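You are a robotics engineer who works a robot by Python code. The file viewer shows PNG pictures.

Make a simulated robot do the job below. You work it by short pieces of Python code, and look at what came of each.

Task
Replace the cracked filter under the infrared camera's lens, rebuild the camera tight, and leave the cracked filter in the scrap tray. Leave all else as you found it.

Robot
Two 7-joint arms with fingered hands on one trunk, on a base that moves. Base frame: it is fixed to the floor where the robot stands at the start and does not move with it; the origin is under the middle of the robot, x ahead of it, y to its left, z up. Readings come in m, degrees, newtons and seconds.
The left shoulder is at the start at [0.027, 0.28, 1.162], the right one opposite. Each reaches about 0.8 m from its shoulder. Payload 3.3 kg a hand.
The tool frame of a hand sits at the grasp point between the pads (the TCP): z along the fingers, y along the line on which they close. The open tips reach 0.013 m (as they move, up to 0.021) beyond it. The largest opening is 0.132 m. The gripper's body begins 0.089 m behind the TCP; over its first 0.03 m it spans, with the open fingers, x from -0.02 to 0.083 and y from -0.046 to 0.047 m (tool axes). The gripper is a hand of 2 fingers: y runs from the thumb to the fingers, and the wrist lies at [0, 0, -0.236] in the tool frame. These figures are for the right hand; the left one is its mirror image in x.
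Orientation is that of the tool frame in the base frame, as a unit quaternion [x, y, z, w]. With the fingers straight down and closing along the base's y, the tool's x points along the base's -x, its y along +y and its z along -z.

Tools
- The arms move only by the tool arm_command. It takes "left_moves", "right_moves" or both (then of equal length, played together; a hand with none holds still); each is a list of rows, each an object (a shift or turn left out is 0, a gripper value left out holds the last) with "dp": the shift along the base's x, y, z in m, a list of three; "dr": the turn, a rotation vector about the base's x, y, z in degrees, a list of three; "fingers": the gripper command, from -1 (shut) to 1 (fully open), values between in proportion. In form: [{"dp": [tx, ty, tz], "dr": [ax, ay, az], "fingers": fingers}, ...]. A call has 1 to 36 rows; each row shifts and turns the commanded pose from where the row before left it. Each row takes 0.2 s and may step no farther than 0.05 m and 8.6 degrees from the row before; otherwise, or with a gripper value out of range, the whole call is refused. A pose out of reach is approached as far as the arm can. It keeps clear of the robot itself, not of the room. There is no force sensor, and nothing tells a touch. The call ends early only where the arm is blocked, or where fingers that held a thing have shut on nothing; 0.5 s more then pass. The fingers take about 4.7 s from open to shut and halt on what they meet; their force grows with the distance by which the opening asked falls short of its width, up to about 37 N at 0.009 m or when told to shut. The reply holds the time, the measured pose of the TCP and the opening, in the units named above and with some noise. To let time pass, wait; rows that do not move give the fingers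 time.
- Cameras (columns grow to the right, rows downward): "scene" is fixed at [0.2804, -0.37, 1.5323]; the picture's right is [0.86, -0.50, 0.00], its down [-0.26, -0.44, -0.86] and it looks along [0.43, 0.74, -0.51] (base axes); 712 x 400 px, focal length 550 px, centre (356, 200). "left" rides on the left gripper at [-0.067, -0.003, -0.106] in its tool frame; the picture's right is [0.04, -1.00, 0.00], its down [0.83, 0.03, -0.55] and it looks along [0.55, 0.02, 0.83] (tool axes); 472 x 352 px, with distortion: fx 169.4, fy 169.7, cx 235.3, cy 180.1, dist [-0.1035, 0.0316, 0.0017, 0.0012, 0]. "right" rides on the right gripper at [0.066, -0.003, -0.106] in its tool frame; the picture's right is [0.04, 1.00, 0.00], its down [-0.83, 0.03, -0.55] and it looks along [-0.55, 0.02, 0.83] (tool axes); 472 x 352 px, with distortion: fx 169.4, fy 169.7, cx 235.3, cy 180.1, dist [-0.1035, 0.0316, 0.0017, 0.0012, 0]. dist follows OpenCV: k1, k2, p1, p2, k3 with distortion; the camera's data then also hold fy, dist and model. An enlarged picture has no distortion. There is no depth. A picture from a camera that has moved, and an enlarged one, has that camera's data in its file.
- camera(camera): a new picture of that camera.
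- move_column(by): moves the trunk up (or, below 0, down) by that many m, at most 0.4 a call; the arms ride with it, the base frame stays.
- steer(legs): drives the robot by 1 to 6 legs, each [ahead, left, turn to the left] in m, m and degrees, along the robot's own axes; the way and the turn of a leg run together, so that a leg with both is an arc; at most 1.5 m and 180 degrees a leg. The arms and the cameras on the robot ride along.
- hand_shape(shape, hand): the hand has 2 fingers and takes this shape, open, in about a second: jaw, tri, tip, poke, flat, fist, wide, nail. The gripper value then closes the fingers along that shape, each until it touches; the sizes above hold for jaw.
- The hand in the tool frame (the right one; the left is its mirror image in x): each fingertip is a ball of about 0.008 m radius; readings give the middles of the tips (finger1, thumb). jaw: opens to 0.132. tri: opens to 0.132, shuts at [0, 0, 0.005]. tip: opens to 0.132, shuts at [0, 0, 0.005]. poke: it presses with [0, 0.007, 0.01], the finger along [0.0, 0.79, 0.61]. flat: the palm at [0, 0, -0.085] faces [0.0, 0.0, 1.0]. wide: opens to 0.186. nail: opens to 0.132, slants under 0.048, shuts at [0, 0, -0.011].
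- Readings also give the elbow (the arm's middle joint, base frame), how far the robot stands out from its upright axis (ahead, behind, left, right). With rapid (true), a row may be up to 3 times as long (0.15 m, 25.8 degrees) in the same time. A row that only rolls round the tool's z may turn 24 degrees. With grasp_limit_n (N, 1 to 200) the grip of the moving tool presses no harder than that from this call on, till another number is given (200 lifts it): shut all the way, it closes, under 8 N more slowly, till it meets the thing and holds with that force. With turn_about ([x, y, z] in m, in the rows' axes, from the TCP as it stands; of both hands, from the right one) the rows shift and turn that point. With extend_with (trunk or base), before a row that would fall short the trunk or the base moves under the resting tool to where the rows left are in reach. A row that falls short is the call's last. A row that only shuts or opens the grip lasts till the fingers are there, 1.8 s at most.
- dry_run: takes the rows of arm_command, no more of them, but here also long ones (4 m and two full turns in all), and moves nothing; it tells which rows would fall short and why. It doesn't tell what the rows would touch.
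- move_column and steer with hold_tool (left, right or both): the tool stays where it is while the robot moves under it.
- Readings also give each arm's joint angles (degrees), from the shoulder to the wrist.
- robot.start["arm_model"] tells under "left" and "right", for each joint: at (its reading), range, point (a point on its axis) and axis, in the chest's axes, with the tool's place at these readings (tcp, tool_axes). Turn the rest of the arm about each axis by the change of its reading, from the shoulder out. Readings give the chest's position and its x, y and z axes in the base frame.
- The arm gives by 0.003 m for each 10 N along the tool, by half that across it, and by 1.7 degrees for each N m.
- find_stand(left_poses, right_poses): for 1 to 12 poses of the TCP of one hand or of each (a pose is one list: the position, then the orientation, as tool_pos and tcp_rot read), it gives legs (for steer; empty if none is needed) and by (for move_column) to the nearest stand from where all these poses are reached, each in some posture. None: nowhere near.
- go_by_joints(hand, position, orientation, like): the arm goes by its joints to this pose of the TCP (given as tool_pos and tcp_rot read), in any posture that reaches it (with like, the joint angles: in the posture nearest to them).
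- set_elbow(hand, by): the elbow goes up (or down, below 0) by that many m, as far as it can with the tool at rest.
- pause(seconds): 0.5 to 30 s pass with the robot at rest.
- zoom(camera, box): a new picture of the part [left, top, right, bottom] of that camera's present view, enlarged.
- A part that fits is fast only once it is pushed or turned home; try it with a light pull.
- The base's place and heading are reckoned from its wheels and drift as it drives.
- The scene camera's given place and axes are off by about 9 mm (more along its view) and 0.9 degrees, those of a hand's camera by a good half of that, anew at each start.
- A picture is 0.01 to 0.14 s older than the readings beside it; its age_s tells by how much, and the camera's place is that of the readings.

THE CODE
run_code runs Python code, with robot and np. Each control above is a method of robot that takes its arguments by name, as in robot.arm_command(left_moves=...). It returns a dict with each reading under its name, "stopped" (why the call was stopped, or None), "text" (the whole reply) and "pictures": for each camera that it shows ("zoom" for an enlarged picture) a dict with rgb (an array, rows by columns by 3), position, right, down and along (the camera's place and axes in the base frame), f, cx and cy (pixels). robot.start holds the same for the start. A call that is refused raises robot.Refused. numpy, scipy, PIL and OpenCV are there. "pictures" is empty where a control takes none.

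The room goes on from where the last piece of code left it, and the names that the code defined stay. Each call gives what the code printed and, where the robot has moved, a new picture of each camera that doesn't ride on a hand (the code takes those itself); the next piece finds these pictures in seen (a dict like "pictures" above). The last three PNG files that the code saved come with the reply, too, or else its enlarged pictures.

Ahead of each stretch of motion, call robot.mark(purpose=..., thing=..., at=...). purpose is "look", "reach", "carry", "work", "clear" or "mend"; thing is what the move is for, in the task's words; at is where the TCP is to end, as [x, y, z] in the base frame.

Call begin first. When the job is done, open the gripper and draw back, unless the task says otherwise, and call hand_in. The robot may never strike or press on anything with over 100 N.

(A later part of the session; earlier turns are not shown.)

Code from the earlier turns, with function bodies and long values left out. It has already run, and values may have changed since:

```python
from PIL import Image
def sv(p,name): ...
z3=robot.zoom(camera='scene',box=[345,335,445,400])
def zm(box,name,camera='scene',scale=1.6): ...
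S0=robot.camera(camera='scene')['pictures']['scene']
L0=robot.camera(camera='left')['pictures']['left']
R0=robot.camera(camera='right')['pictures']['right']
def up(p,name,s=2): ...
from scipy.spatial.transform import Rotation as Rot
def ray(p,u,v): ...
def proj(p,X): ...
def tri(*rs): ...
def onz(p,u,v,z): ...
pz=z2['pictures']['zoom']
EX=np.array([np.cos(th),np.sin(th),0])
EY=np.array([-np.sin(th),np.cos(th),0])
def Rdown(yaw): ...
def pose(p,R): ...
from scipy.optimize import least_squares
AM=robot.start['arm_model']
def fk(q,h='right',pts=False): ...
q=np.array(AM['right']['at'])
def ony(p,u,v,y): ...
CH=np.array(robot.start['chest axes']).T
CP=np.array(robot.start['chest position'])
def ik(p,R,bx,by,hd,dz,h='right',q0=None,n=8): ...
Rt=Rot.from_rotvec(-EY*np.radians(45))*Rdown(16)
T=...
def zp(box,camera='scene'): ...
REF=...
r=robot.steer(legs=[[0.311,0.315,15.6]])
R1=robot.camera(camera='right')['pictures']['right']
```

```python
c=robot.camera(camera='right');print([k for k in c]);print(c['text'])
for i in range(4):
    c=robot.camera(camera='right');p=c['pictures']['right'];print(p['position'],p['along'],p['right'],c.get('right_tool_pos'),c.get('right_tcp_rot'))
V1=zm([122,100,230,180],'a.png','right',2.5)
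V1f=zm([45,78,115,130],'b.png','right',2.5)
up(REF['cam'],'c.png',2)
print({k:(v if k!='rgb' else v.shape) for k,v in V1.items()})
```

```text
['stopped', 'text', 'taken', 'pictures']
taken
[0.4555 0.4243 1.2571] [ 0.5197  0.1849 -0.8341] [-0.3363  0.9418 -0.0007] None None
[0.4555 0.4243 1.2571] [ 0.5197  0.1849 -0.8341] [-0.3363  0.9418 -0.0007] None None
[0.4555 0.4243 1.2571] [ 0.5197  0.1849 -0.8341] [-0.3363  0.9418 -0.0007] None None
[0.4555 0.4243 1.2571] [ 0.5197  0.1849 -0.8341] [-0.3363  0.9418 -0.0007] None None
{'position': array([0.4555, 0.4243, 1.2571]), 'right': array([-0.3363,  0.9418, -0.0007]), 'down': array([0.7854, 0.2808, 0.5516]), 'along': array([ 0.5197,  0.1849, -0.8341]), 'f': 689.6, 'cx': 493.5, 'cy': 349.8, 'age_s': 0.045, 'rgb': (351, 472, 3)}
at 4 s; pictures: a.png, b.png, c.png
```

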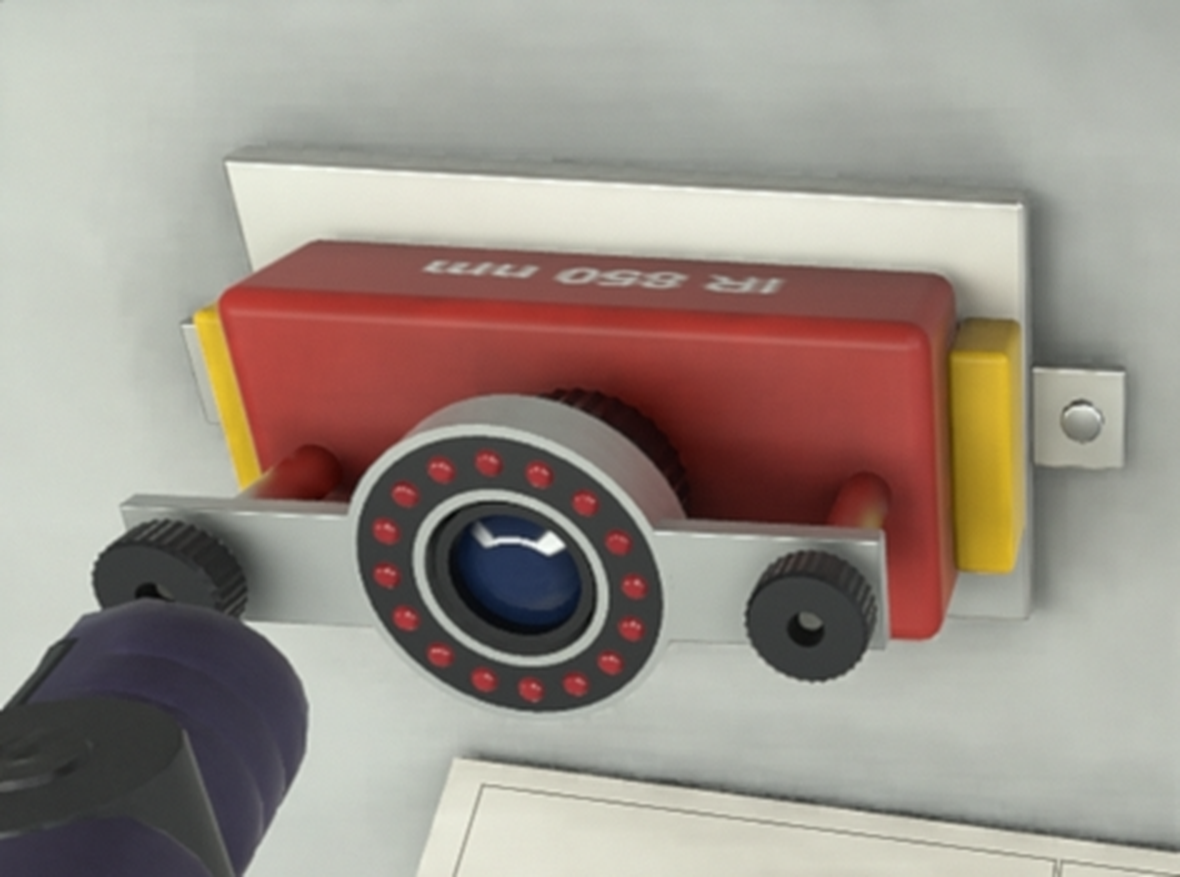

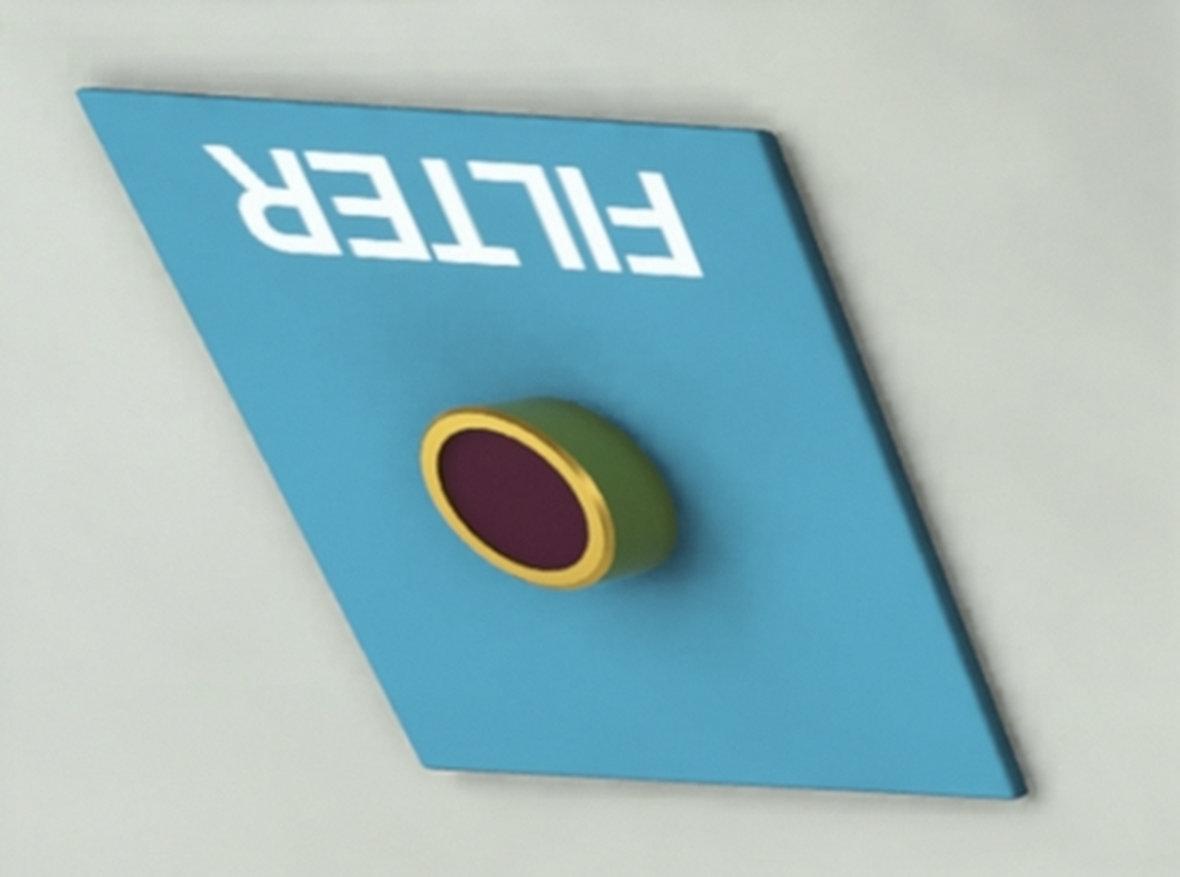

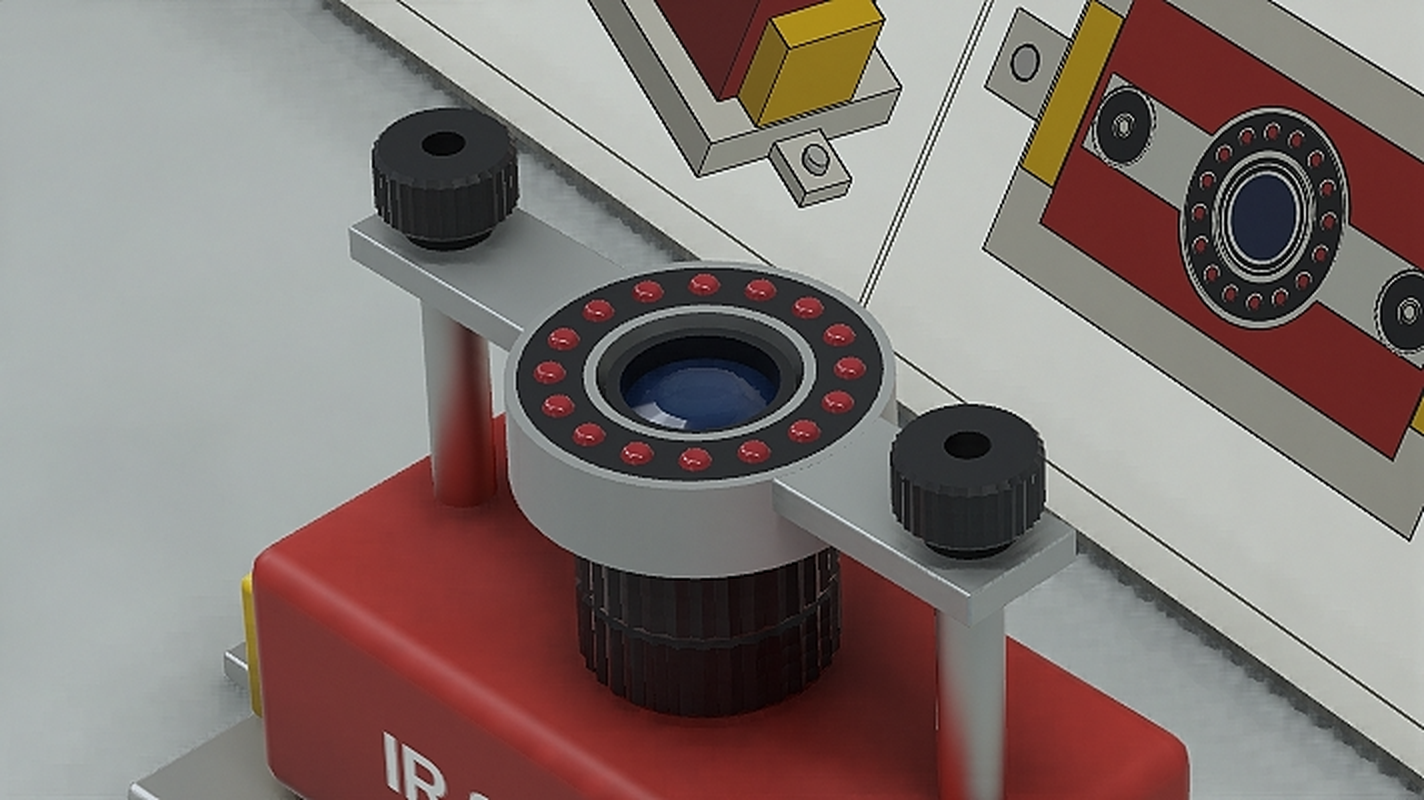

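```python
def px(u,v,s): return ((u+.5)/s-.5,(v+.5)/s-.5)
C=REF['cam']
for n,a,b in [('nutA',(807,628),(444,143)),('nutB',(153,597),(967,444)),('ring',(510,577),(700,372)),('cornA',(881,541),(350,229)),('cornB',(122,505),(971,596))]:
    print(n,tri(ray(V1,*px(*a,2.5)),ray(C,*px(*b,2))))
print('fil',tri(ray(V1f,*px(514,498,2.5)),ray(z3['pictures']['zoom'],356.5,204)))
print('card',tri(ray(V1f,*px(1015,800,2.5)),ray(z3['pictures']['zoom'],331,61)))
LAST=r
def cur(): return np.array(LAST['right_tool_pos']),Rot.from_quat(LAST['right_tcp_rot'])
def yawof(R):
    m=R.as_matrix();return np.degrees(np.arctan2(-m[0,1],m[1,1]))
def g_of(w): return float(np.clip(2*w/0.132-1,-1,1))
print(cur()[0],yawof(cur()[1]),cur()[1].as_matrix())
def toolpose(p):
    Rc=np.array([p['right'],p['down'],p['along']]).T
    return np.array(p['position']),Rc
o,Rc=toolpose(V1);pt,Rt_=cur();print(Rt_.inv().apply(o-pt));print((Rt_.as_matrix().T@Rc).T)
o,Rc=toolpose(R0);pt=np.array(robot.start['right_tool_pos']);Rt_=Rot.from_quat(robot.start['right_tcp_rot']);print(Rt_.inv().apply(o-pt));print((Rt_.as_matrix().T@Rc).T)
```

```text
nutA (array([0.6031, 0.3979, 0.9883]), [0.0027819123934592436, 0.002781912393459317])
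nutB (array([0.6349, 0.2917, 0.9874]), [0.0023994091352109053, 0.00239940913521091])
ring (array([0.6189, 0.3446, 0.9732]), [0.0025413902624732234, 0.002541390262473261])
cornA (array([0.59  , 0.4052, 0.9732]), [0.002550373994956203, 0.0025503739949561772])
cornB (array([0.6283, 0.2789, 0.9718]), [0.0022355048752518234, 0.0022355048752517918])
fil (array([0.6287, 0.1104, 0.8825]), [0.001193370549116174, 0.0011933705491162024])
card (array([0.657 , 0.1641, 0.8697]), [0.0012363038125922262, 0.0012363038125921223])
[0.5171 0.447  1.1507] 17.24845747267565 [[-0.955  -0.2965  0.    ]
 [-0.2965  0.955   0.    ]
 [-0.      0.     -1.    ]]
[ 0.0656 -0.0034 -0.1064]
[[ 0.0419  0.9992  0.0007]
 [-0.8333  0.0353 -0.5516]
 [-0.5512  0.0225  0.8341]]
[ 0.0675 -0.0034 -0.1054]
[[ 0.0401  0.9992 -0.0013]
 [-0.8327  0.0328 -0.5527]
 [-0.5523  0.0233  0.8334]]
at 4 s; pictures: none, as the robot has not moved
```

```python
CAM_T=np.array([0.0663,-0.0034,-0.106])
CAM_R=Rot.from_matrix(np.array([[0.041,0.9992,0.0],[-0.833,0.034,-0.5522],[-0.5517,0.0228,0.8337]]).T)
def pic(): return robot.camera(camera='right')['pictures']['right']
def tool_from(p):
    o,Rc=toolpose(p);R=Rot.from_matrix(Rc)*CAM_R.inv();return o-R.apply(CAM_T),R
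CMD={};CMD['p'],CMD['R']=tool_from(V1);CMD['yaw']=yawof(CMD['R'])
LOG=[]
def status(r=None):
    r=r or LAST;p,R=tool_from(pic());z=R.as_matrix()[:,2]
    print('t',r['clock'],'stop',r['stopped'],'\n cmd',CMD['p'],round(CMD['yaw'],1),'read',np.array(r['right_tool_pos']),'cam',p,'yaw %.2f'%yawof(R),'tilt',np.degrees(z[:2]).round(2),'\n w',r['right_gripper_width'],r['right_fingertips'],'q',r['right_joint angles'],'chest',r['chest position'])
    LOG.append((CMD['p'].copy(),CMD['yaw'],r['right_tool_pos'],p,R,r['right_joint angles']))
def send(rows,dry=False,**kw):
    global LAST
    if dry: print(robot.dry_run(right_moves=rows)['text']);return
    r=robot.arm_command(right_moves=rows,**kw);LAST=r
    for w in rows:
        CMD['p']=CMD['p']+np.array(w.get('dp',[0,0,0]));dr=np.array(w.get('dr',[0,0,0]),float)
        CMD['R']=Rot.from_rotvec(np.radians(dr))*CMD['R'];CMD['yaw']+=dr[2]
    extra=[l for l in r['text'].split('\n') if l.split(':')[0] not in r]
    if extra: print('NOTE',extra)
    return r
def ease(n):
    t=np.linspace(0,1,n+1);return 0.5*t+0.5*(3*t*t-2*t**3)
def seg(p0,y0,p1,y1,n,w=None,fix=None):
    s=np.diff(ease(n));rows=[]
    for d in s:
        dr=np.array([0,0,(y1-y0)*d])
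        row={'dp':[float(x) for x in (np.array(p1)-p0)*d],'dr':[float(x) for x in dr]}
        if w is not None: row['fingers']=g_of(w)
        rows.append(row)
    return rows
def go(p,yaw=None,n=5,w=None,dry=False,**kw):
    return send(seg(CMD['p'],CMD['yaw'],p,CMD['yaw'] if yaw is None else yaw,n,w),dry,**kw)
tgt=[0.603,0.398,1.04]
go(tgt,-48,14,0.046,dry=True)
robot.mark(purpose='reach',thing='left thumb nut',at=[0.603,0.398,0.985])
go(tgt,-48,14,0.046);status()
R2=pic();up(R2,'a.png')
def zat(X,half,name=None,s=2.5):
    u,v=proj(pic(),X)[0];hh=half*351/472
    u=np.clip(u,half,472-half);v=np.clip(v,hh,352-hh)
    p=zp([u-half,v-hh,u+half,v+hh],'right')
    if name: up(p,name,s)
    return p
V2=zat([0.619,0.345,0.975],125,'b.png')
V2n=zat([0.603,0.398,0.985],40,'c.png')
```

```text
every row is in reach
right fingertips at the last pose, as now bent (base frame): [[0.657, 0.447, 1.036], [0.548, 0.348, 1.036]]
t 7.5 stop None 
 cmd [0.603 0.398 1.04 ] -48.0 read [0.6031 0.3986 1.0424] cam [0.603  0.3983 1.0413] yaw -47.88 tilt [0.08 0.11] 
 w 0.0462 [[0.0004, 0.0308, 0.0041], [-0.0005, -0.0323, 0.0052]] q [135.1, 0.2, -105.2, 92.1, -73.0, 42.2, 157.9] chest [0.2628, 0.3537, 1.1611]
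at 8 s; pictures: scene, a.png, b.png, c.png
```

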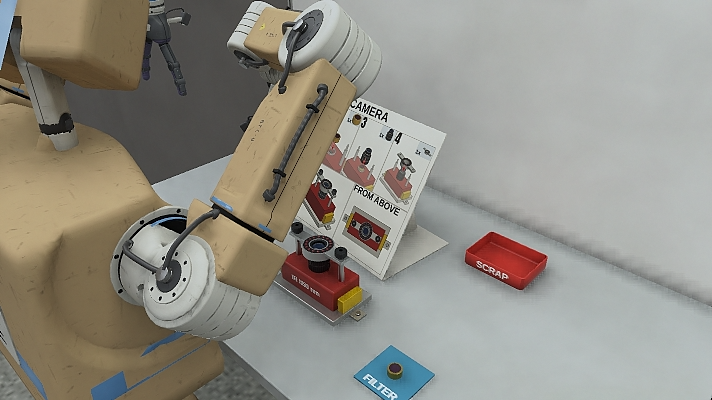

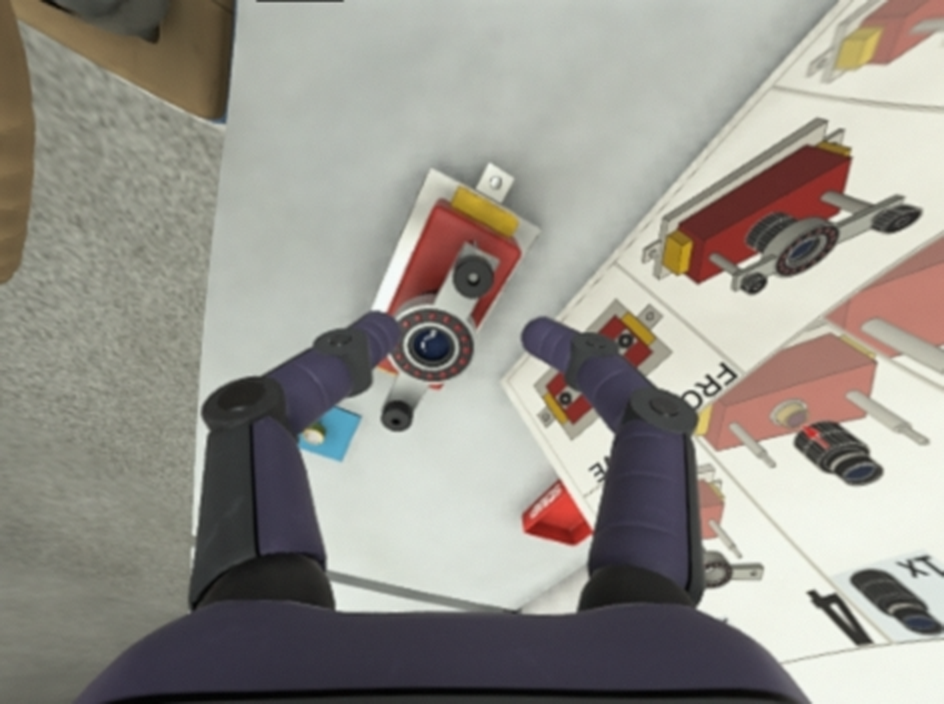

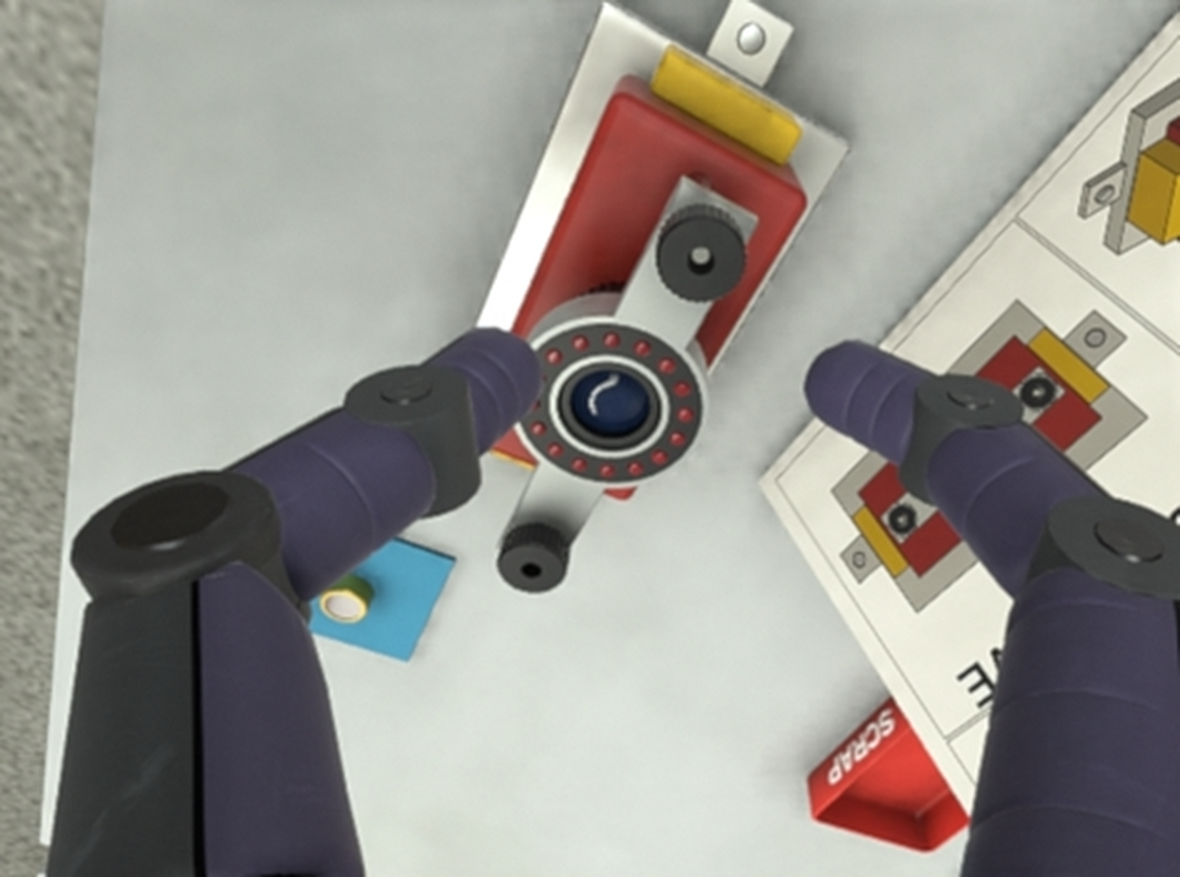

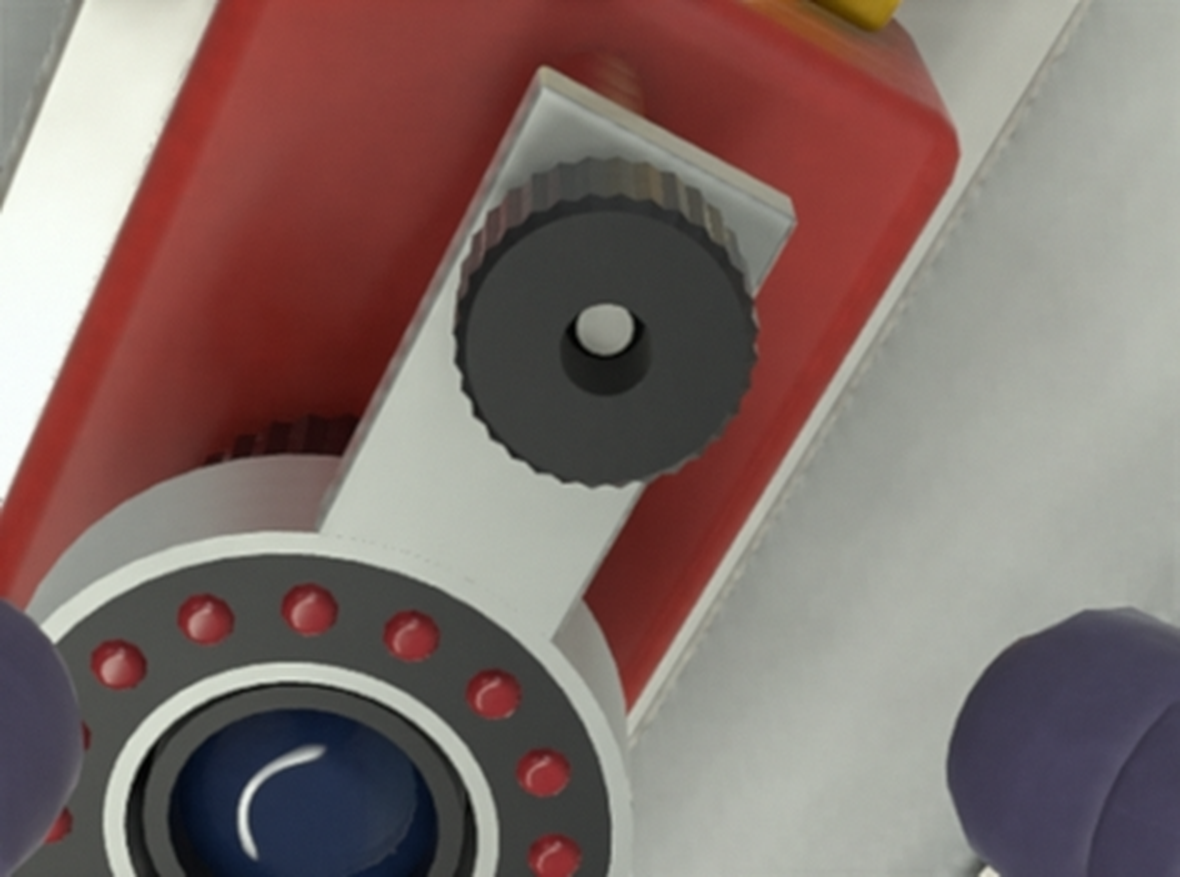

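```python
T2a=zp([165,143,215,180],'right');T2b=zp([248,146,298,183],'right')
V2r=zp([178,143,256,201],'right');V2b=zp([150,185,228,243],'right');V2t=zp([205,72,283,130],'right');V2s=zp([235,160,313,218],'right');V2y=zp([245,228,323,286],'right')
def mosaic(ps,name,s=1.5,cols=2):
    ims=[Image.fromarray(p['rgb'] if isinstance(p,dict) else p) for p in ps];ims=[i.resize((int(i.width*s),int(i.height*s)),Image.LANCZOS) for i in ims]
    w=max(i.width for i in ims);h=max(i.height for i in ims);rows=(len(ims)+cols-1)//cols
    M=Image.new('RGB',(w*cols,h*rows))
    for k,i in enumerate(ims): M.paste(i,((k%cols)*w,(k//cols)*h))
    M.save(name)
mosaic([T2a,T2b],'a.png');mosaic([V2r,V2b],'b.png');mosaic([V2t,V2s],'c.png')
print(T2a['f'],V2r['f'],T2a['rgb'].shape)
```

```text
1545.9 1008.7 (351, 472, 3)
at 8 s; pictures: a.png, b.png, c.png
```

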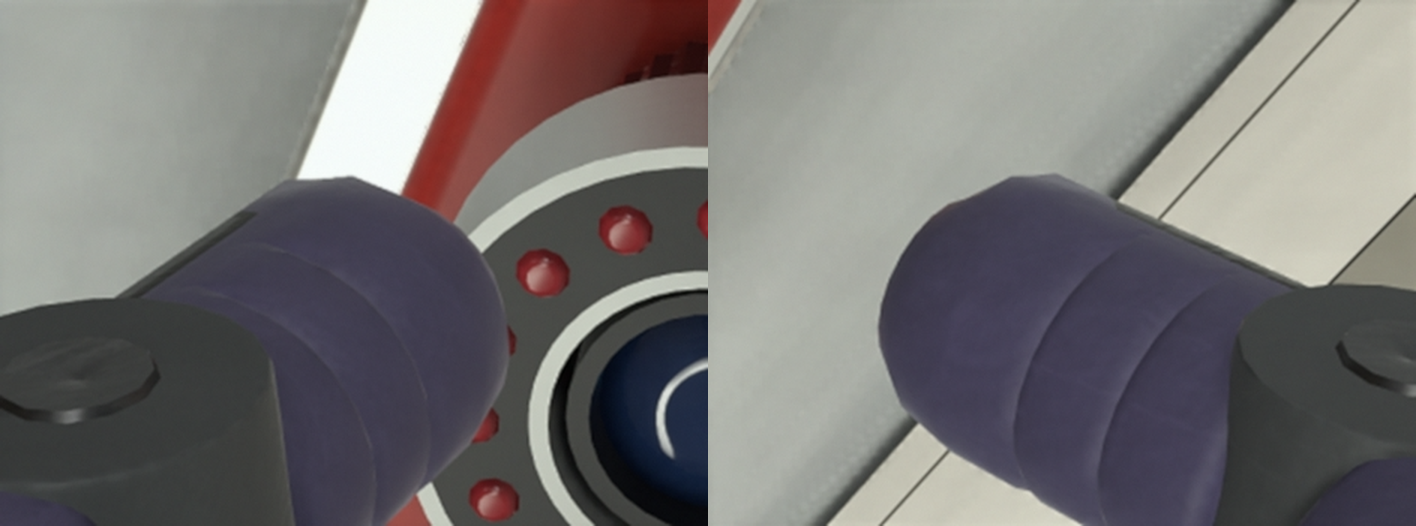

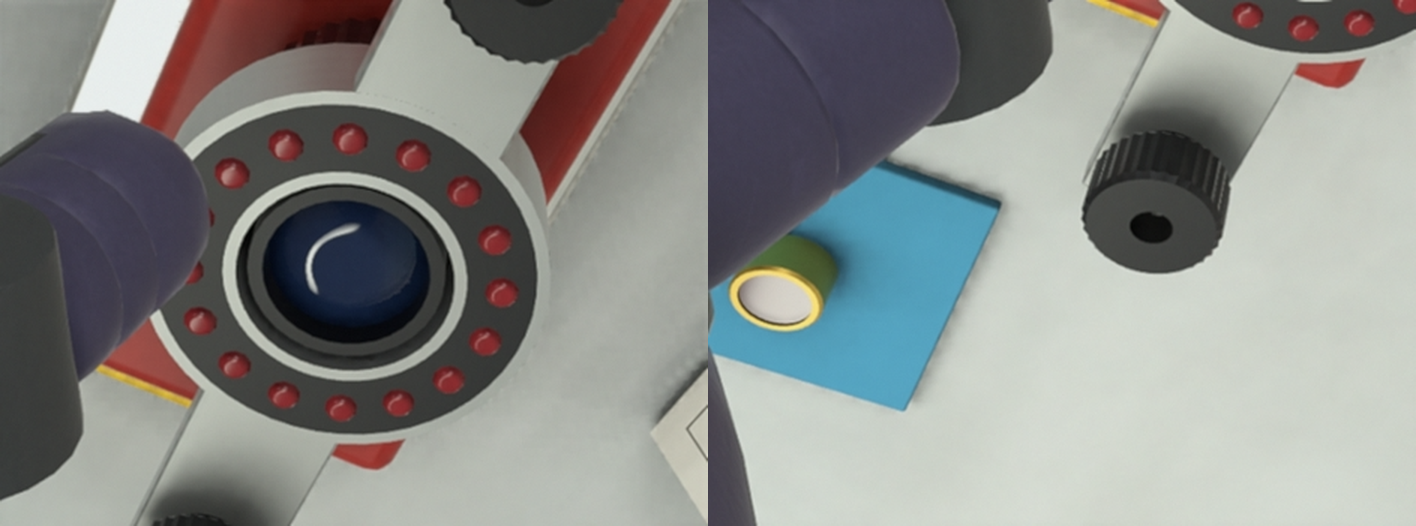

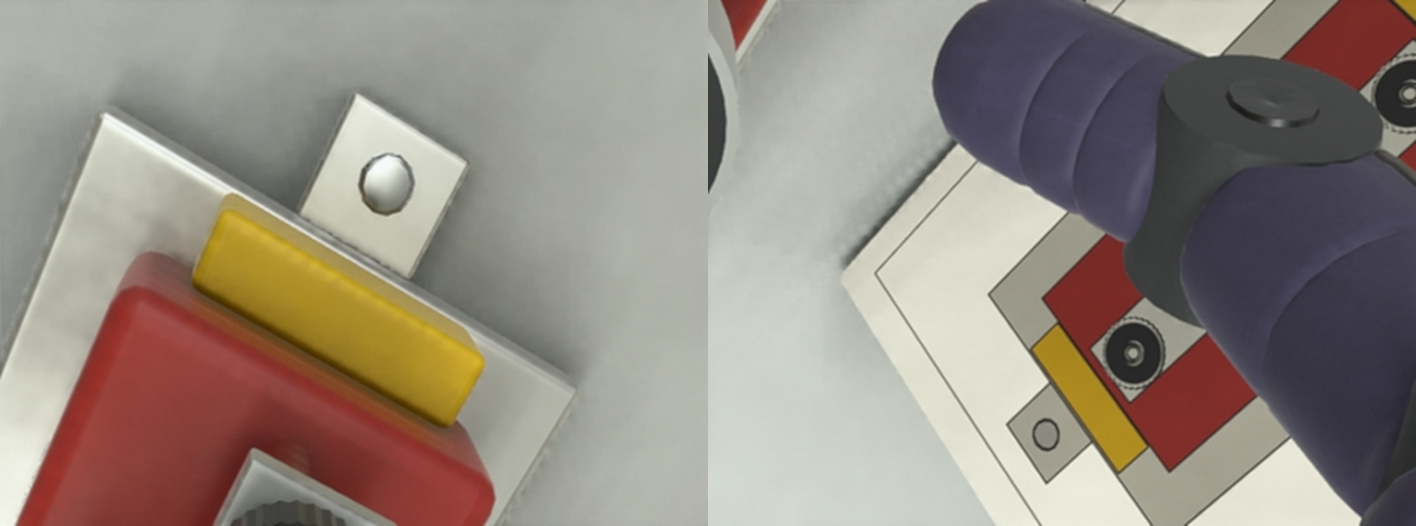

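```python
from scipy import ndimage as ndi
def leds(p,amin=20):
    im=p['rgb'].astype(float);red=(im[...,0]-0.5*(im[...,1]+im[...,2]))>25
    red=ndi.binary_fill_holes(red) if False else red
    lab,n=ndi.label(red);out=[]
    for k,sl in enumerate(ndi.find_objects(lab)):
        m=ndi.binary_fill_holes(lab[sl]==k+1);a=m.sum()
        if a<amin or a>2500 or a/m.size<0.62: continue
        if sl[0].start==0 or sl[1].start==0 or sl[0].stop==im.shape[0] or sl[1].stop==im.shape[1]: continue
        yy,xx=np.nonzero(m);out.append((xx.mean()+sl[1].start,yy.mean()+sl[0].start,a))
    return out
OBS=[]  # view id, point name, normalised xy, sigma (rad)
def nrm(p,u,v):
    o,d=ray(p,u,v);c=np.linalg.solve(toolpose(p)[1],d);return c[:2]/c[2]
VIEWS={'S':S0,'1':V1,'2':V2}
def add(vid,p,s,pts,off=(0,0),sig=1.0):
    for n,(u,v) in pts.items(): OBS.append((vid,n,nrm(p,*px(u-off[0],v-off[1],s)),sig/p['f']))
def addleds(vid,p,c=(0.619,0.345,0.9735),cp=None):
    L=leds(p);W=np.array([onz(cp or p,u,v,c[2]) for u,v,a in L]);ok=np.linalg.norm(W[:,:2]-c[:2],axis=1)<0.035
    am=np.median([l[2] for l,o in zip(L,ok) if o]);ok&=np.array([0.6*am<l[2]<1.6*am for l in L])
    L=[l for l,o in zip(L,ok) if o];W=W[ok]
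    s=least_squares(lambda x:np.linalg.norm(W[:,:2]-x[:2],axis=1)-x[2],[c[0],c[1],0.023],loss='soft_l1',f_scale=0.0005).x
    ang=(np.degrees(np.arctan2(W[:,1]-s[1],W[:,0]-s[0]))-16.5)/22.5
    print(vid,len(L),s,np.round(ang%1,2))
    for (u,v,a),an in zip(L,ang): OBS.append((vid,'led%d'%(int(round(an))%16),nrm(p,u,v),0.7/p['f']))
addleds('S',C);addleds('1',V1);addleds('2',V2r)
add('S',C,2,dict(nutA=(444,143),nutB=(967,444),cAf=(350,229),cBf=(971,596)))
add('S',pz,1,dict(bFL=(192,222),bFR=(391,358)),sig=2)
add('S',z3['pictures']['zoom'],1,dict(fil=(356.5,204),kBL=(331,61),kBR=(601,242),kFL=(101,256)),sig=1.5)
add('1',V1,2.5,dict(nutA=(807,628),cAf=(881,541),cBf=(122,505),bFL=(1023,205),bFR=(224,161),tF=(1126,369),tB=(1122,467),scr=(1082,422),sh=(483,785)),sig=0.7)
add('1',V1f,2.5,dict(fil=(514,498),kBL=(1015,800),kBR=(424,767),kFL=(756,131)))
add('2',V2n,2.5,dict(nutA=(606,349),cAf=(542,84)),sig=0.7)
add('2',V2b,1.5,dict(nutB=(1151,228),fil=(776,299),kBL=(1000,209),kBR=(906,411)),(708,0))
add('2',V2t,1.5,dict(bFL=(104,115),tF=(357,95),tB=(468,166),scr=(386,184)))
add('2',V2s,1.5,dict(sh=(875,274)),(708,0))
TIPS=[]
for p,off,c,pts in [(T2a,0,[0,-0.0317,0.005],[(400,197),(440,216),(470,240),(495,277),(507,325),(505,375)]),(T2b,708,[0,0.0307,0.005],[(880,325),(885,290),(900,255),(925,220),(970,193),(888,370)])]:
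    for u,v in pts: TIPS.append((np.array(c),nrm(p,*px(u-off,v,1.5))))
def BA(usetips=True,sp=0.0005,sr=0.1,verbose=True):
    names=sorted({n for _,n,_,_ in OBS if len({o[0] for o in OBS if o[1]==n})>1});vids=list(VIEWS)
    ob=[o for o in OBS if o[1] in names]
    X0=[]
    for n in names:
        rs=[]
        for v,m,xy,s in ob:
            if m==n:
                o,Rc=toolpose(VIEWS[v]);d=Rc@np.r_[xy,1];rs.append((o,d/np.linalg.norm(d)))
        X0.append(tri(*rs)[0])
    vi=np.array([vids.index(o[0]) for o in ob]);ni=np.array([names.index(o[1]) for o in ob]);xy=np.array([o[2] for o in ob]);sg=np.array([o[3] for o in ob])
    O0=np.array([toolpose(VIEWS[v])[0] for v in vids]);R0_=Rot.from_matrix([toolpose(VIEWS[v])[1] for v in vids]).as_matrix();nv=len(vids)
    hand=np.array([v!='S' for v in vids]);li=[i for i,n in enumerate(names) if n.startswith('led')]
    def f(x):
        he=x[:6];dv=x[6:6+6*nv].reshape(nv,6);X=x[6+6*nv:].reshape(-1,3)
        Rv=Rot.from_rotvec(dv[:,3:]).as_matrix()@R0_;O=O0+dv[:,:3]
        O[hand]+=Rv[hand]@he[:3];Rv[hand]=Rv[hand]@Rot.from_rotvec(he[3:]).as_matrix()
        c=np.einsum('nji,nj->ni',Rv[vi],X[ni]-O[vi]);res=[((c[:,:2]/c[:,2:]-xy)/sg[:,None]).ravel()]
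        res+=[he[:3]/0.004,he[3:]/np.radians(0.5),(dv[hand,:3]/sp).ravel(),(dv[hand,3:]/np.radians(sr)).ravel(),dv[0,:3]/0.015,dv[0,3:]/np.radians(1.2)]
        res.append((X[li,2]-X[li,2].mean())/0.0001)
        for a,b in [('nutA','nutB'),('cAf','cBf'),('bFL','bFR'),('kBL','kBR'),('kBL','kFL')]: res.append([(X[names.index(a),2]-X[names.index(b),2])/0.0002])
        if usetips:
            ot=CAM_T+CAM_R.apply(he[:3]);Rr=CAM_R*Rot.from_rotvec(he[3:])
            d=Rr.apply(np.array([np.r_[t[1],1] for t in TIPS]));d/=np.linalg.norm(d,axis=1)[:,None]
            res.append((np.linalg.norm(np.cross(np.array([t[0] for t in TIPS])-ot,d),axis=1)-0.008)/0.0007)
        return np.concatenate(res)
    x0=np.r_[np.zeros(6+6*nv),np.ravel(X0)];s=least_squares(f,x0,x_scale=0.001,loss='soft_l1',f_scale=2)
    sd=np.sqrt(np.diag(np.linalg.inv(s.jac.T@s.jac)))
    he=s.x[:6];PT=dict(zip(names,s.x[6+6*nv:].reshape(-1,3)));PT['ring']=np.mean([PT[names[i]] for i in li],0)
    if verbose:
        print('rms',np.sqrt(np.mean(s.fun**2)).round(2),'he tool mm',CAM_R.apply(he[:3])*1000,'deg',np.degrees(he[3:]),'sd',sd[:3]*1000,np.degrees(sd[3:6]))
        for k,v in enumerate(vids): d=s.x[6+6*k:12+6*k];print('  view',v,(d[:3]*1000).round(2),np.degrees(d[3:]).round(2))
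        print({n:PT[n].round(4).tolist() for n in PT if not n.startswith('led')},len(li));k=6+6*nv+3*names.index('nutA');print('sd nutA',sd[k:k+3]*1000)
        e=np.abs(s.fun[:2*len(ob)].reshape(-1,2)).max(1);print('outl',[(o[0],o[1],round(float(x),1)) for o,x in zip(ob,e) if x>2.5])
        if usetips: print('tips',(s.fun[-len(TIPS):]*0.7).round(2))
    return he,PT,s.x[6:12]
BA(False);HE,PT,SC=BA(True)
```

```text
S 16 [0.6218 0.3463 0.0222] [1.   1.   0.98 1.   0.98 0.99 0.98 0.99 0.99 0.99 0.99 0.98 1.   0.99
 1.   0.99]
1 16 [0.6165 0.3453 0.0217] [1.   0.99 1.   0.   1.   0.01 0.01 0.01 0.02 0.01 0.01 1.   0.01 0.99
 0.   0.99]
2 14 [0.6134 0.353  0.0212] [1.   1.   0.   0.   0.01 0.02 0.02 0.02 0.02 0.02 0.02 0.02 0.01 0.01]
rms 0.27 he tool mm [-2.2989  3.31    0.1706] deg [0.0922 0.3769 0.2367] sd [1.1514 2.3778 3.3788] [0.1228 0.2854 0.3767]
  view S [ 0.06 -7.05  2.55] [-0.29  0.17  0.31]
  view 1 [-0.03  0.05 -0.09] [0.04 0.03 0.07]
  view 2 [ 0.03 -0.04  0.08] [-0.03  0.02 -0.07]
{'bFL': [0.5505, 0.4162, 0.8644], 'bFR': [0.599, 0.2537, 0.8644], 'cAf': [0.5919, 0.4107, 0.9617], 'cBf': [0.6308, 0.2818, 0.9617], 'fil': [0.6314, 0.1105, 0.8702], 'kBL': [0.6603, 0.1654, 0.8566], 'kBR': [0.6859, 0.0789, 0.8567], 'kFL': [0.5737, 0.1393, 0.8565], 'nutA': [0.6054, 0.4034, 0.9775], 'nutB': [0.6377, 0.2949, 0.9775], 'scr': [0.5933, 0.4428, 0.8608], 'sh': [0.738, 0.3228, 0.8645], 'tB': [0.6024, 0.4552, 0.856], 'tF': [0.5803, 0.4488, 0.8536], 'ring': [0.6215, 0.3491, 0.9628]} 16
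sd nutA [1.134  1.1564 4.3666]
outl []
rms 0.27 he tool mm [-2.6324  3.1985 -2.952 ] deg [0.0921 0.3078 0.3333] sd [0.5464 0.4239 1.1765] [0.1168 0.2371 0.3093]
  view S [-0.97 -5.9   5.1 ] [-0.28  0.17  0.2 ]
  view 1 [-0.07  0.01 -0.14] [0.04 0.04 0.07]
  view 2 [ 0.07 -0.01  0.13] [-0.03  0.02 -0.07]
{'bFL': [0.5506, 0.4159, 0.8679], 'bFR': [0.5987, 0.2535, 0.8679], 'cAf': [0.592, 0.4104, 0.9652], 'cBf': [0.6305, 0.2815, 0.9651], 'fil': [0.6308, 0.1105, 0.8738], 'kBL': [0.6597, 0.1652, 0.8602], 'kBR': [0.6852, 0.0788, 0.8602], 'kFL': [0.5732, 0.1393, 0.8601], 'nutA': [0.6054, 0.4031, 0.9809], 'nutB': [0.6375, 0.2946, 0.9809], 'scr': [0.5935, 0.4424, 0.8643], 'sh': [0.7377, 0.3222, 0.868], 'tB': [0.6026, 0.4547, 0.8594], 'tF': [0.5804, 0.4484, 0.8571], 'ring': [0.6214, 0.3488, 0.9662]} 16
sd nutA [0.8336 0.7099 1.6147]
outl []
tips [-0.02 -0.04  0.03  0.05 -0.    0.14  0.01  0.02  0.01  0.15  0.05 -0.07]
at 8 s; pictures: none, as the robot has not moved
```

```python
def cal(p):
    o,Rc=toolpose(p);Rc=Rot.from_matrix(Rc).as_matrix();q=dict(p)
    if np.allclose(o,S0['position'],atol=1e-3): o=o+SC[:3];Rc=Rot.from_rotvec(SC[3:]).as_matrix()@Rc
    else: o=o+Rc@HE[:3];Rc=Rc@Rot.from_rotvec(HE[3:]).as_matrix()
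    q['position']=o;q['right'],q['down'],q['along']=Rc.T;return q
CMD['p']=tool_from(V2)[0]
go([0.6054,0.4031,0.9815],-54,6,0.036);status()
V3=zat(PT['nutA'],45,'a.png');V3r=zat(PT['ring'],65,'b.png');V3t=zat(PT['scr'],45);V3b=zat(PT['nutB'],45);mosaic([V3t,V3b],'c.png')
print(proj(cal(V3),PT['nutA'])*2.5+0.75)
```

```text
t 9.1 stop None 
 cmd [0.6054 0.4031 0.9815] -54.0 read [0.6046 0.4019 0.9828] cam [0.6047 0.4017 0.9817] yaw -54.05 tilt [-0.15 -0.4 ] 
 w 0.0348 [[0.0002, 0.0261, 0.0056], [0.0004, -0.0266, 0.0044]] q [127.3, -0.5, -107.0, 95.3, -69.4, 33.6, 167.9] chest [0.2631, 0.3534, 1.1607]
[[524.3713 377.4273]]
at 9 s; pictures: scene, a.png, b.png, c.png
```

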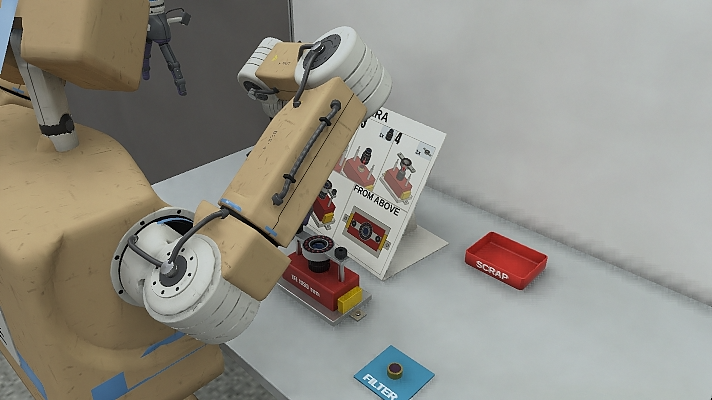

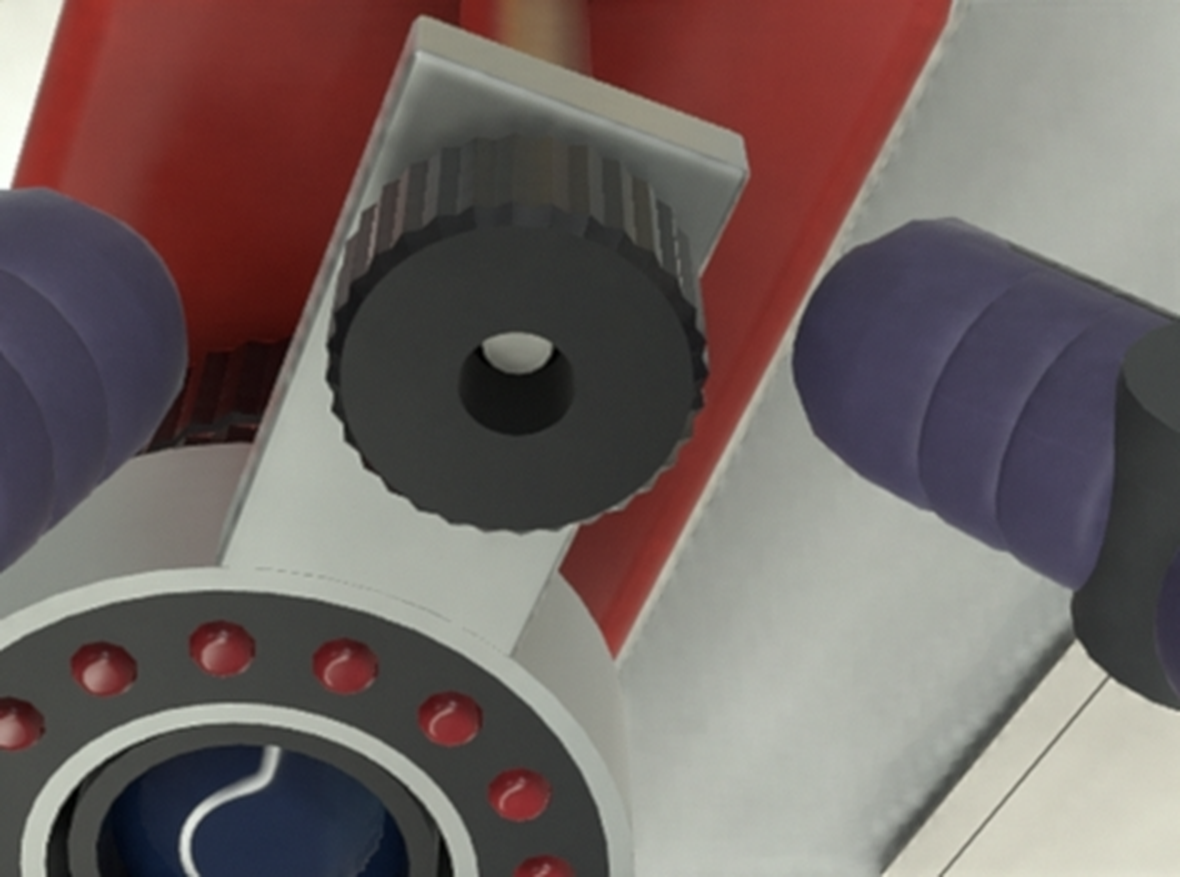

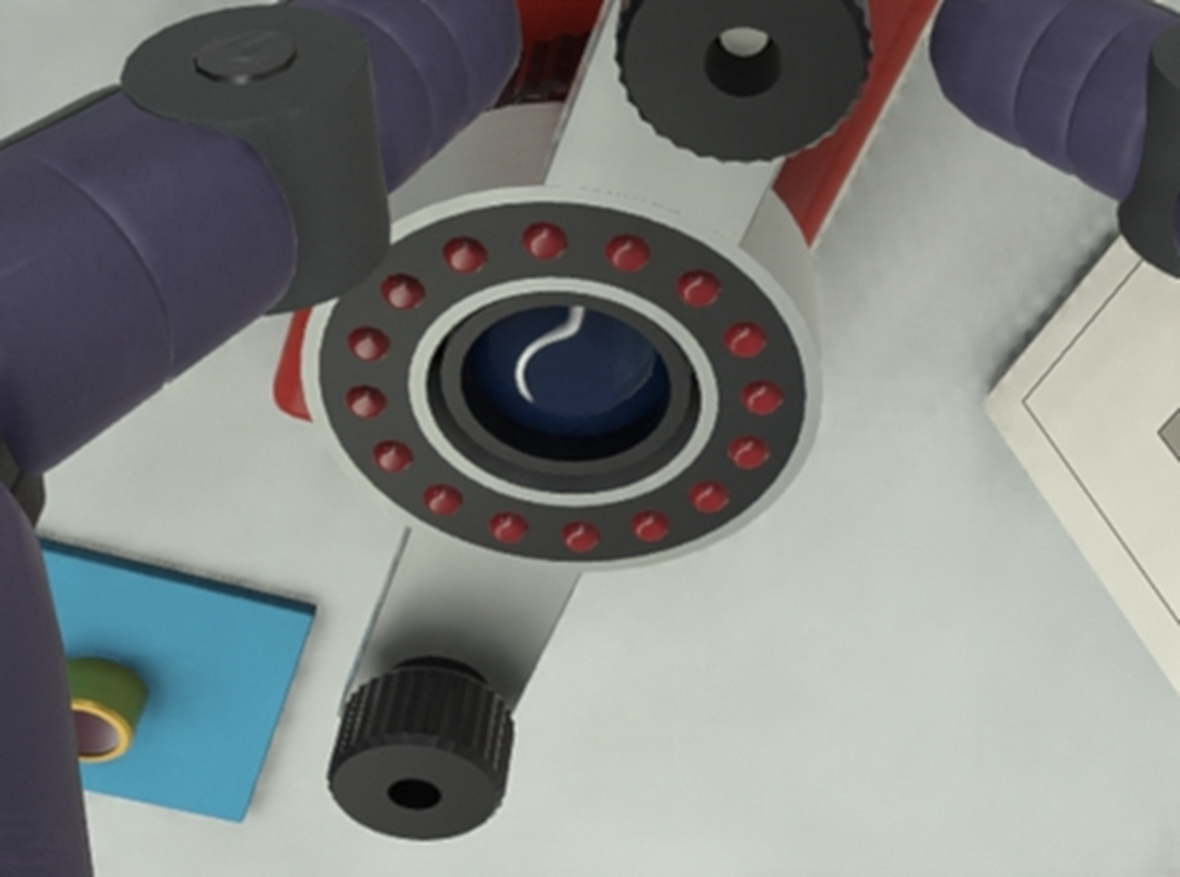

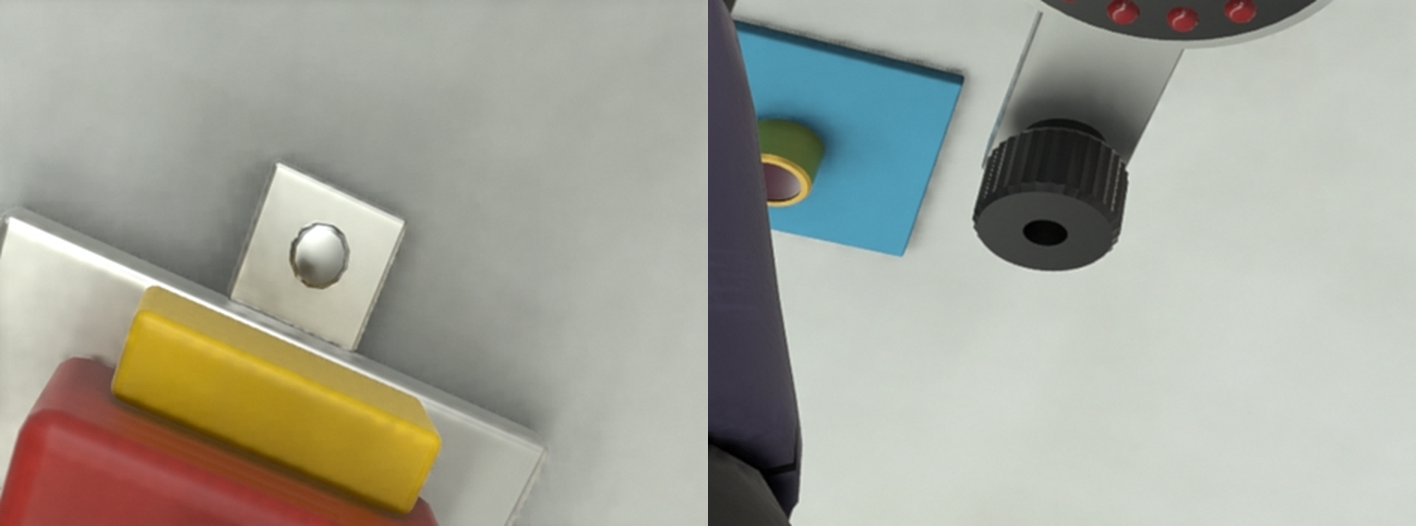

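```python
VIEWS['3']=V3
addleds('3',V3r,tuple(PT['ring']),cal(V3r))
add('3',V3,2.5,dict(nutA=(516.5,383),cAf=(417,52)),sig=0.7)
add('3',V3r,2.5,dict(sh=(1024,402)),sig=0.7)
add('3',V3b,1.5,dict(nutB=(1045.5,232.5),kBL=(962,83),kBR=(902,256)),(708,0))
add('3',V3t,1.5,dict(bFL=(8,218),scr=(319,256)))
BA(False);HE,PT,SC=BA(True)
def intool(p,X):
    t,R=tool_from(p);return R.inv().apply(np.array(X)-t)
X=onz(cal(V3),*px(516.5,383,2.5),PT['nutA'][2]);print(X,intool(V3,X))
print('dia',np.linalg.norm(onz(cal(V3),*px(326,372,2.5),0.98)-onz(cal(V3),*px(709,372,2.5),0.98)),'hole',np.linalg.norm(onz(cal(V3),*px(459,385,2.5),0.981)-onz(cal(V3),*px(574,385,2.5),0.981)))
print('stud tip',tri(ray(cal(V3),*px(518,343,2.5)),ray(cal(V2n),*px(605,328,2.5)),(PT['nutA'],np.array([0,0,1.]))))
```

```text
3 16 [0.6213 0.3478 0.0226] [0.99 0.99 1.   1.   0.01 0.01 1.   0.   0.01 0.   0.   0.   0.99 1.
 1.   0.  ]
rms 0.3 he tool mm [-2.3584  2.8793 -0.0469] deg [0.1037 0.4168 0.2285] sd [0.9549 2.354  3.351 ] [0.1041 0.2769 0.3707]
  view S [ 1.1  -2.42  0.32] [-0.28  0.14  0.3 ]
  view 1 [-0.02  0.05 -0.17] [0.04 0.02 0.07]
  view 2 [-0.07 -0.1   0.42] [-0.04  0.03 -0.1 ]
  view 3 [ 0.09  0.05 -0.23] [ 0.02 -0.02  0.03]
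{'bFL': [0.5501, 0.4161, 0.8667], 'bFR': [0.5983, 0.2545, 0.8667], 'cAf': [0.5914, 0.4105, 0.9635], 'cBf': [0.6299, 0.2824, 0.9635], 'fil': [0.6306, 0.1122, 0.8724], 'kBL': [0.6592, 0.1668, 0.859], 'kBR': [0.6848, 0.0808, 0.859], 'kFL': [0.5732, 0.1408, 0.8589], 'nutA': [0.6047, 0.4033, 0.979], 'nutB': [0.6369, 0.2955, 0.9791], 'scr': [0.5929, 0.4425, 0.8624], 'sh': [0.7366, 0.3233, 0.8669], 'tB': [0.6018, 0.4548, 0.8579], 'tF': [0.5798, 0.4485, 0.8556], 'ring': [0.6207, 0.3494, 0.9645]} 16
sd nutA [0.9058 0.9796 4.1133]
outl []
rms 0.29 he tool mm [-2.6028  3.0817 -2.9985] deg [0.0934 0.3509 0.3181] sd [0.5101 0.3971 1.1379] [0.0969 0.2244 0.3035]
  view S [-0.06 -2.11  3.15] [-0.27  0.14  0.2 ]
  view 1 [ 0.    0.   -0.17] [0.04 0.02 0.06]
  view 2 [-0.09 -0.07  0.42] [-0.04  0.04 -0.1 ]
  view 3 [ 0.09  0.07 -0.23] [ 0.02 -0.01  0.03]
{'bFL': [0.5503, 0.416, 0.8697], 'bFR': [0.5983, 0.2544, 0.8697], 'cAf': [0.5917, 0.4104, 0.9665], 'cBf': [0.6299, 0.2822, 0.9664], 'fil': [0.6302, 0.112, 0.8754], 'kBL': [0.659, 0.1665, 0.8619], 'kBR': [0.6844, 0.0805, 0.862], 'kFL': [0.5729, 0.1407, 0.8618], 'nutA': [0.6049, 0.4032, 0.982], 'nutB': [0.6369, 0.2953, 0.982], 'scr': [0.5932, 0.4424, 0.8654], 'sh': [0.7367, 0.3229, 0.8698], 'tB': [0.6021, 0.4546, 0.861], 'tF': [0.5801, 0.4484, 0.8586], 'ring': [0.6208, 0.3492, 0.9674]} 16
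sd nutA [0.6319 0.6171 1.2383]
outl []
tips [-0.03 -0.06  0.01  0.02 -0.03  0.11  0.02  0.03  0.02  0.17  0.07 -0.07]
[0.6049 0.403  0.982 ] [ 0.001   0.0009 -0.0003]
dia 0.02221465136371784 hole 0.006634871428660343
stud tip (array([0.6049, 0.4033, 0.9776]), [0.0002155561769019383, 0.0002967681638379848, 9.662834689515279e-05])
at 9 s; pictures: none, as the robot has not moved
```

```python
send([{'dp':[0.0002,0.0013,0],'fingers':-1},{'fingers':-1}],grasp_limit_n=30);status()
V4=zat(PT['nutA'],45);V4r=zat(PT['ring'],65)
robot.mark(purpose='work',thing='left thumb nut',at=[0.605,0.403,0.983])
def turn(deg,dz=0,dxy=(0,0),step=20,**kw):
    if dz!=0 or np.any(np.array(dxy)!=0): step=min(step,8.5)
    n=int(np.ceil(abs(deg)/step));ax=-CMD['R'].as_matrix()[:,2]
    rows=[{'dr':[0,0,deg/n],'dp':[dxy[0]/n,dxy[1]/n,dz/n]} for i in range(n)]
    for k in range(0,n,36): r=send(rows[k:k+36],**kw)
    return r
turn(90,step=15);status()
V5=zat(PT['nutA'],45);V5r=zat(PT['ring'],75);mosaic([V4,V5],'a.png');up(V5r,'b.png',2.5);R5=pic();up(R5,'c.png')
```

```text
t 9.9 stop None 
 cmd [0.6056 0.4044 0.9815] -54.0 read [0.6046 0.402  0.9825] cam [0.6062 0.4033 0.9809] yaw -54.10 tilt [-0.17 -0.28] 
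 w 0.0149 [[-0.0001, 0.0174, 0.0066], [-0.0004, -0.0177, 0.0055]] q [127.2, -0.6, -107.0, 95.1, -69.4, 33.6, 167.8] chest [0.2631, 0.3535, 1.1607]
t 11.5 stop None 
 cmd [0.6056 0.4044 0.9815] 36.0 read [0.605  0.4033 0.9817] cam [0.6053 0.4039 0.9803] yaw 36.00 tilt [ 0.02 -0.28] 
 w 0.0157 [[0.0005, 0.0152, 0.005], [-0.0006, -0.0157, 0.0045]] q [135.7, -3.5, -119.0, 97.7, -52.5, 39.1, 84.3] chest [0.2628, 0.3532, 1.1611]
at 12 s; pictures: scene, a.png, b.png, c.png
```

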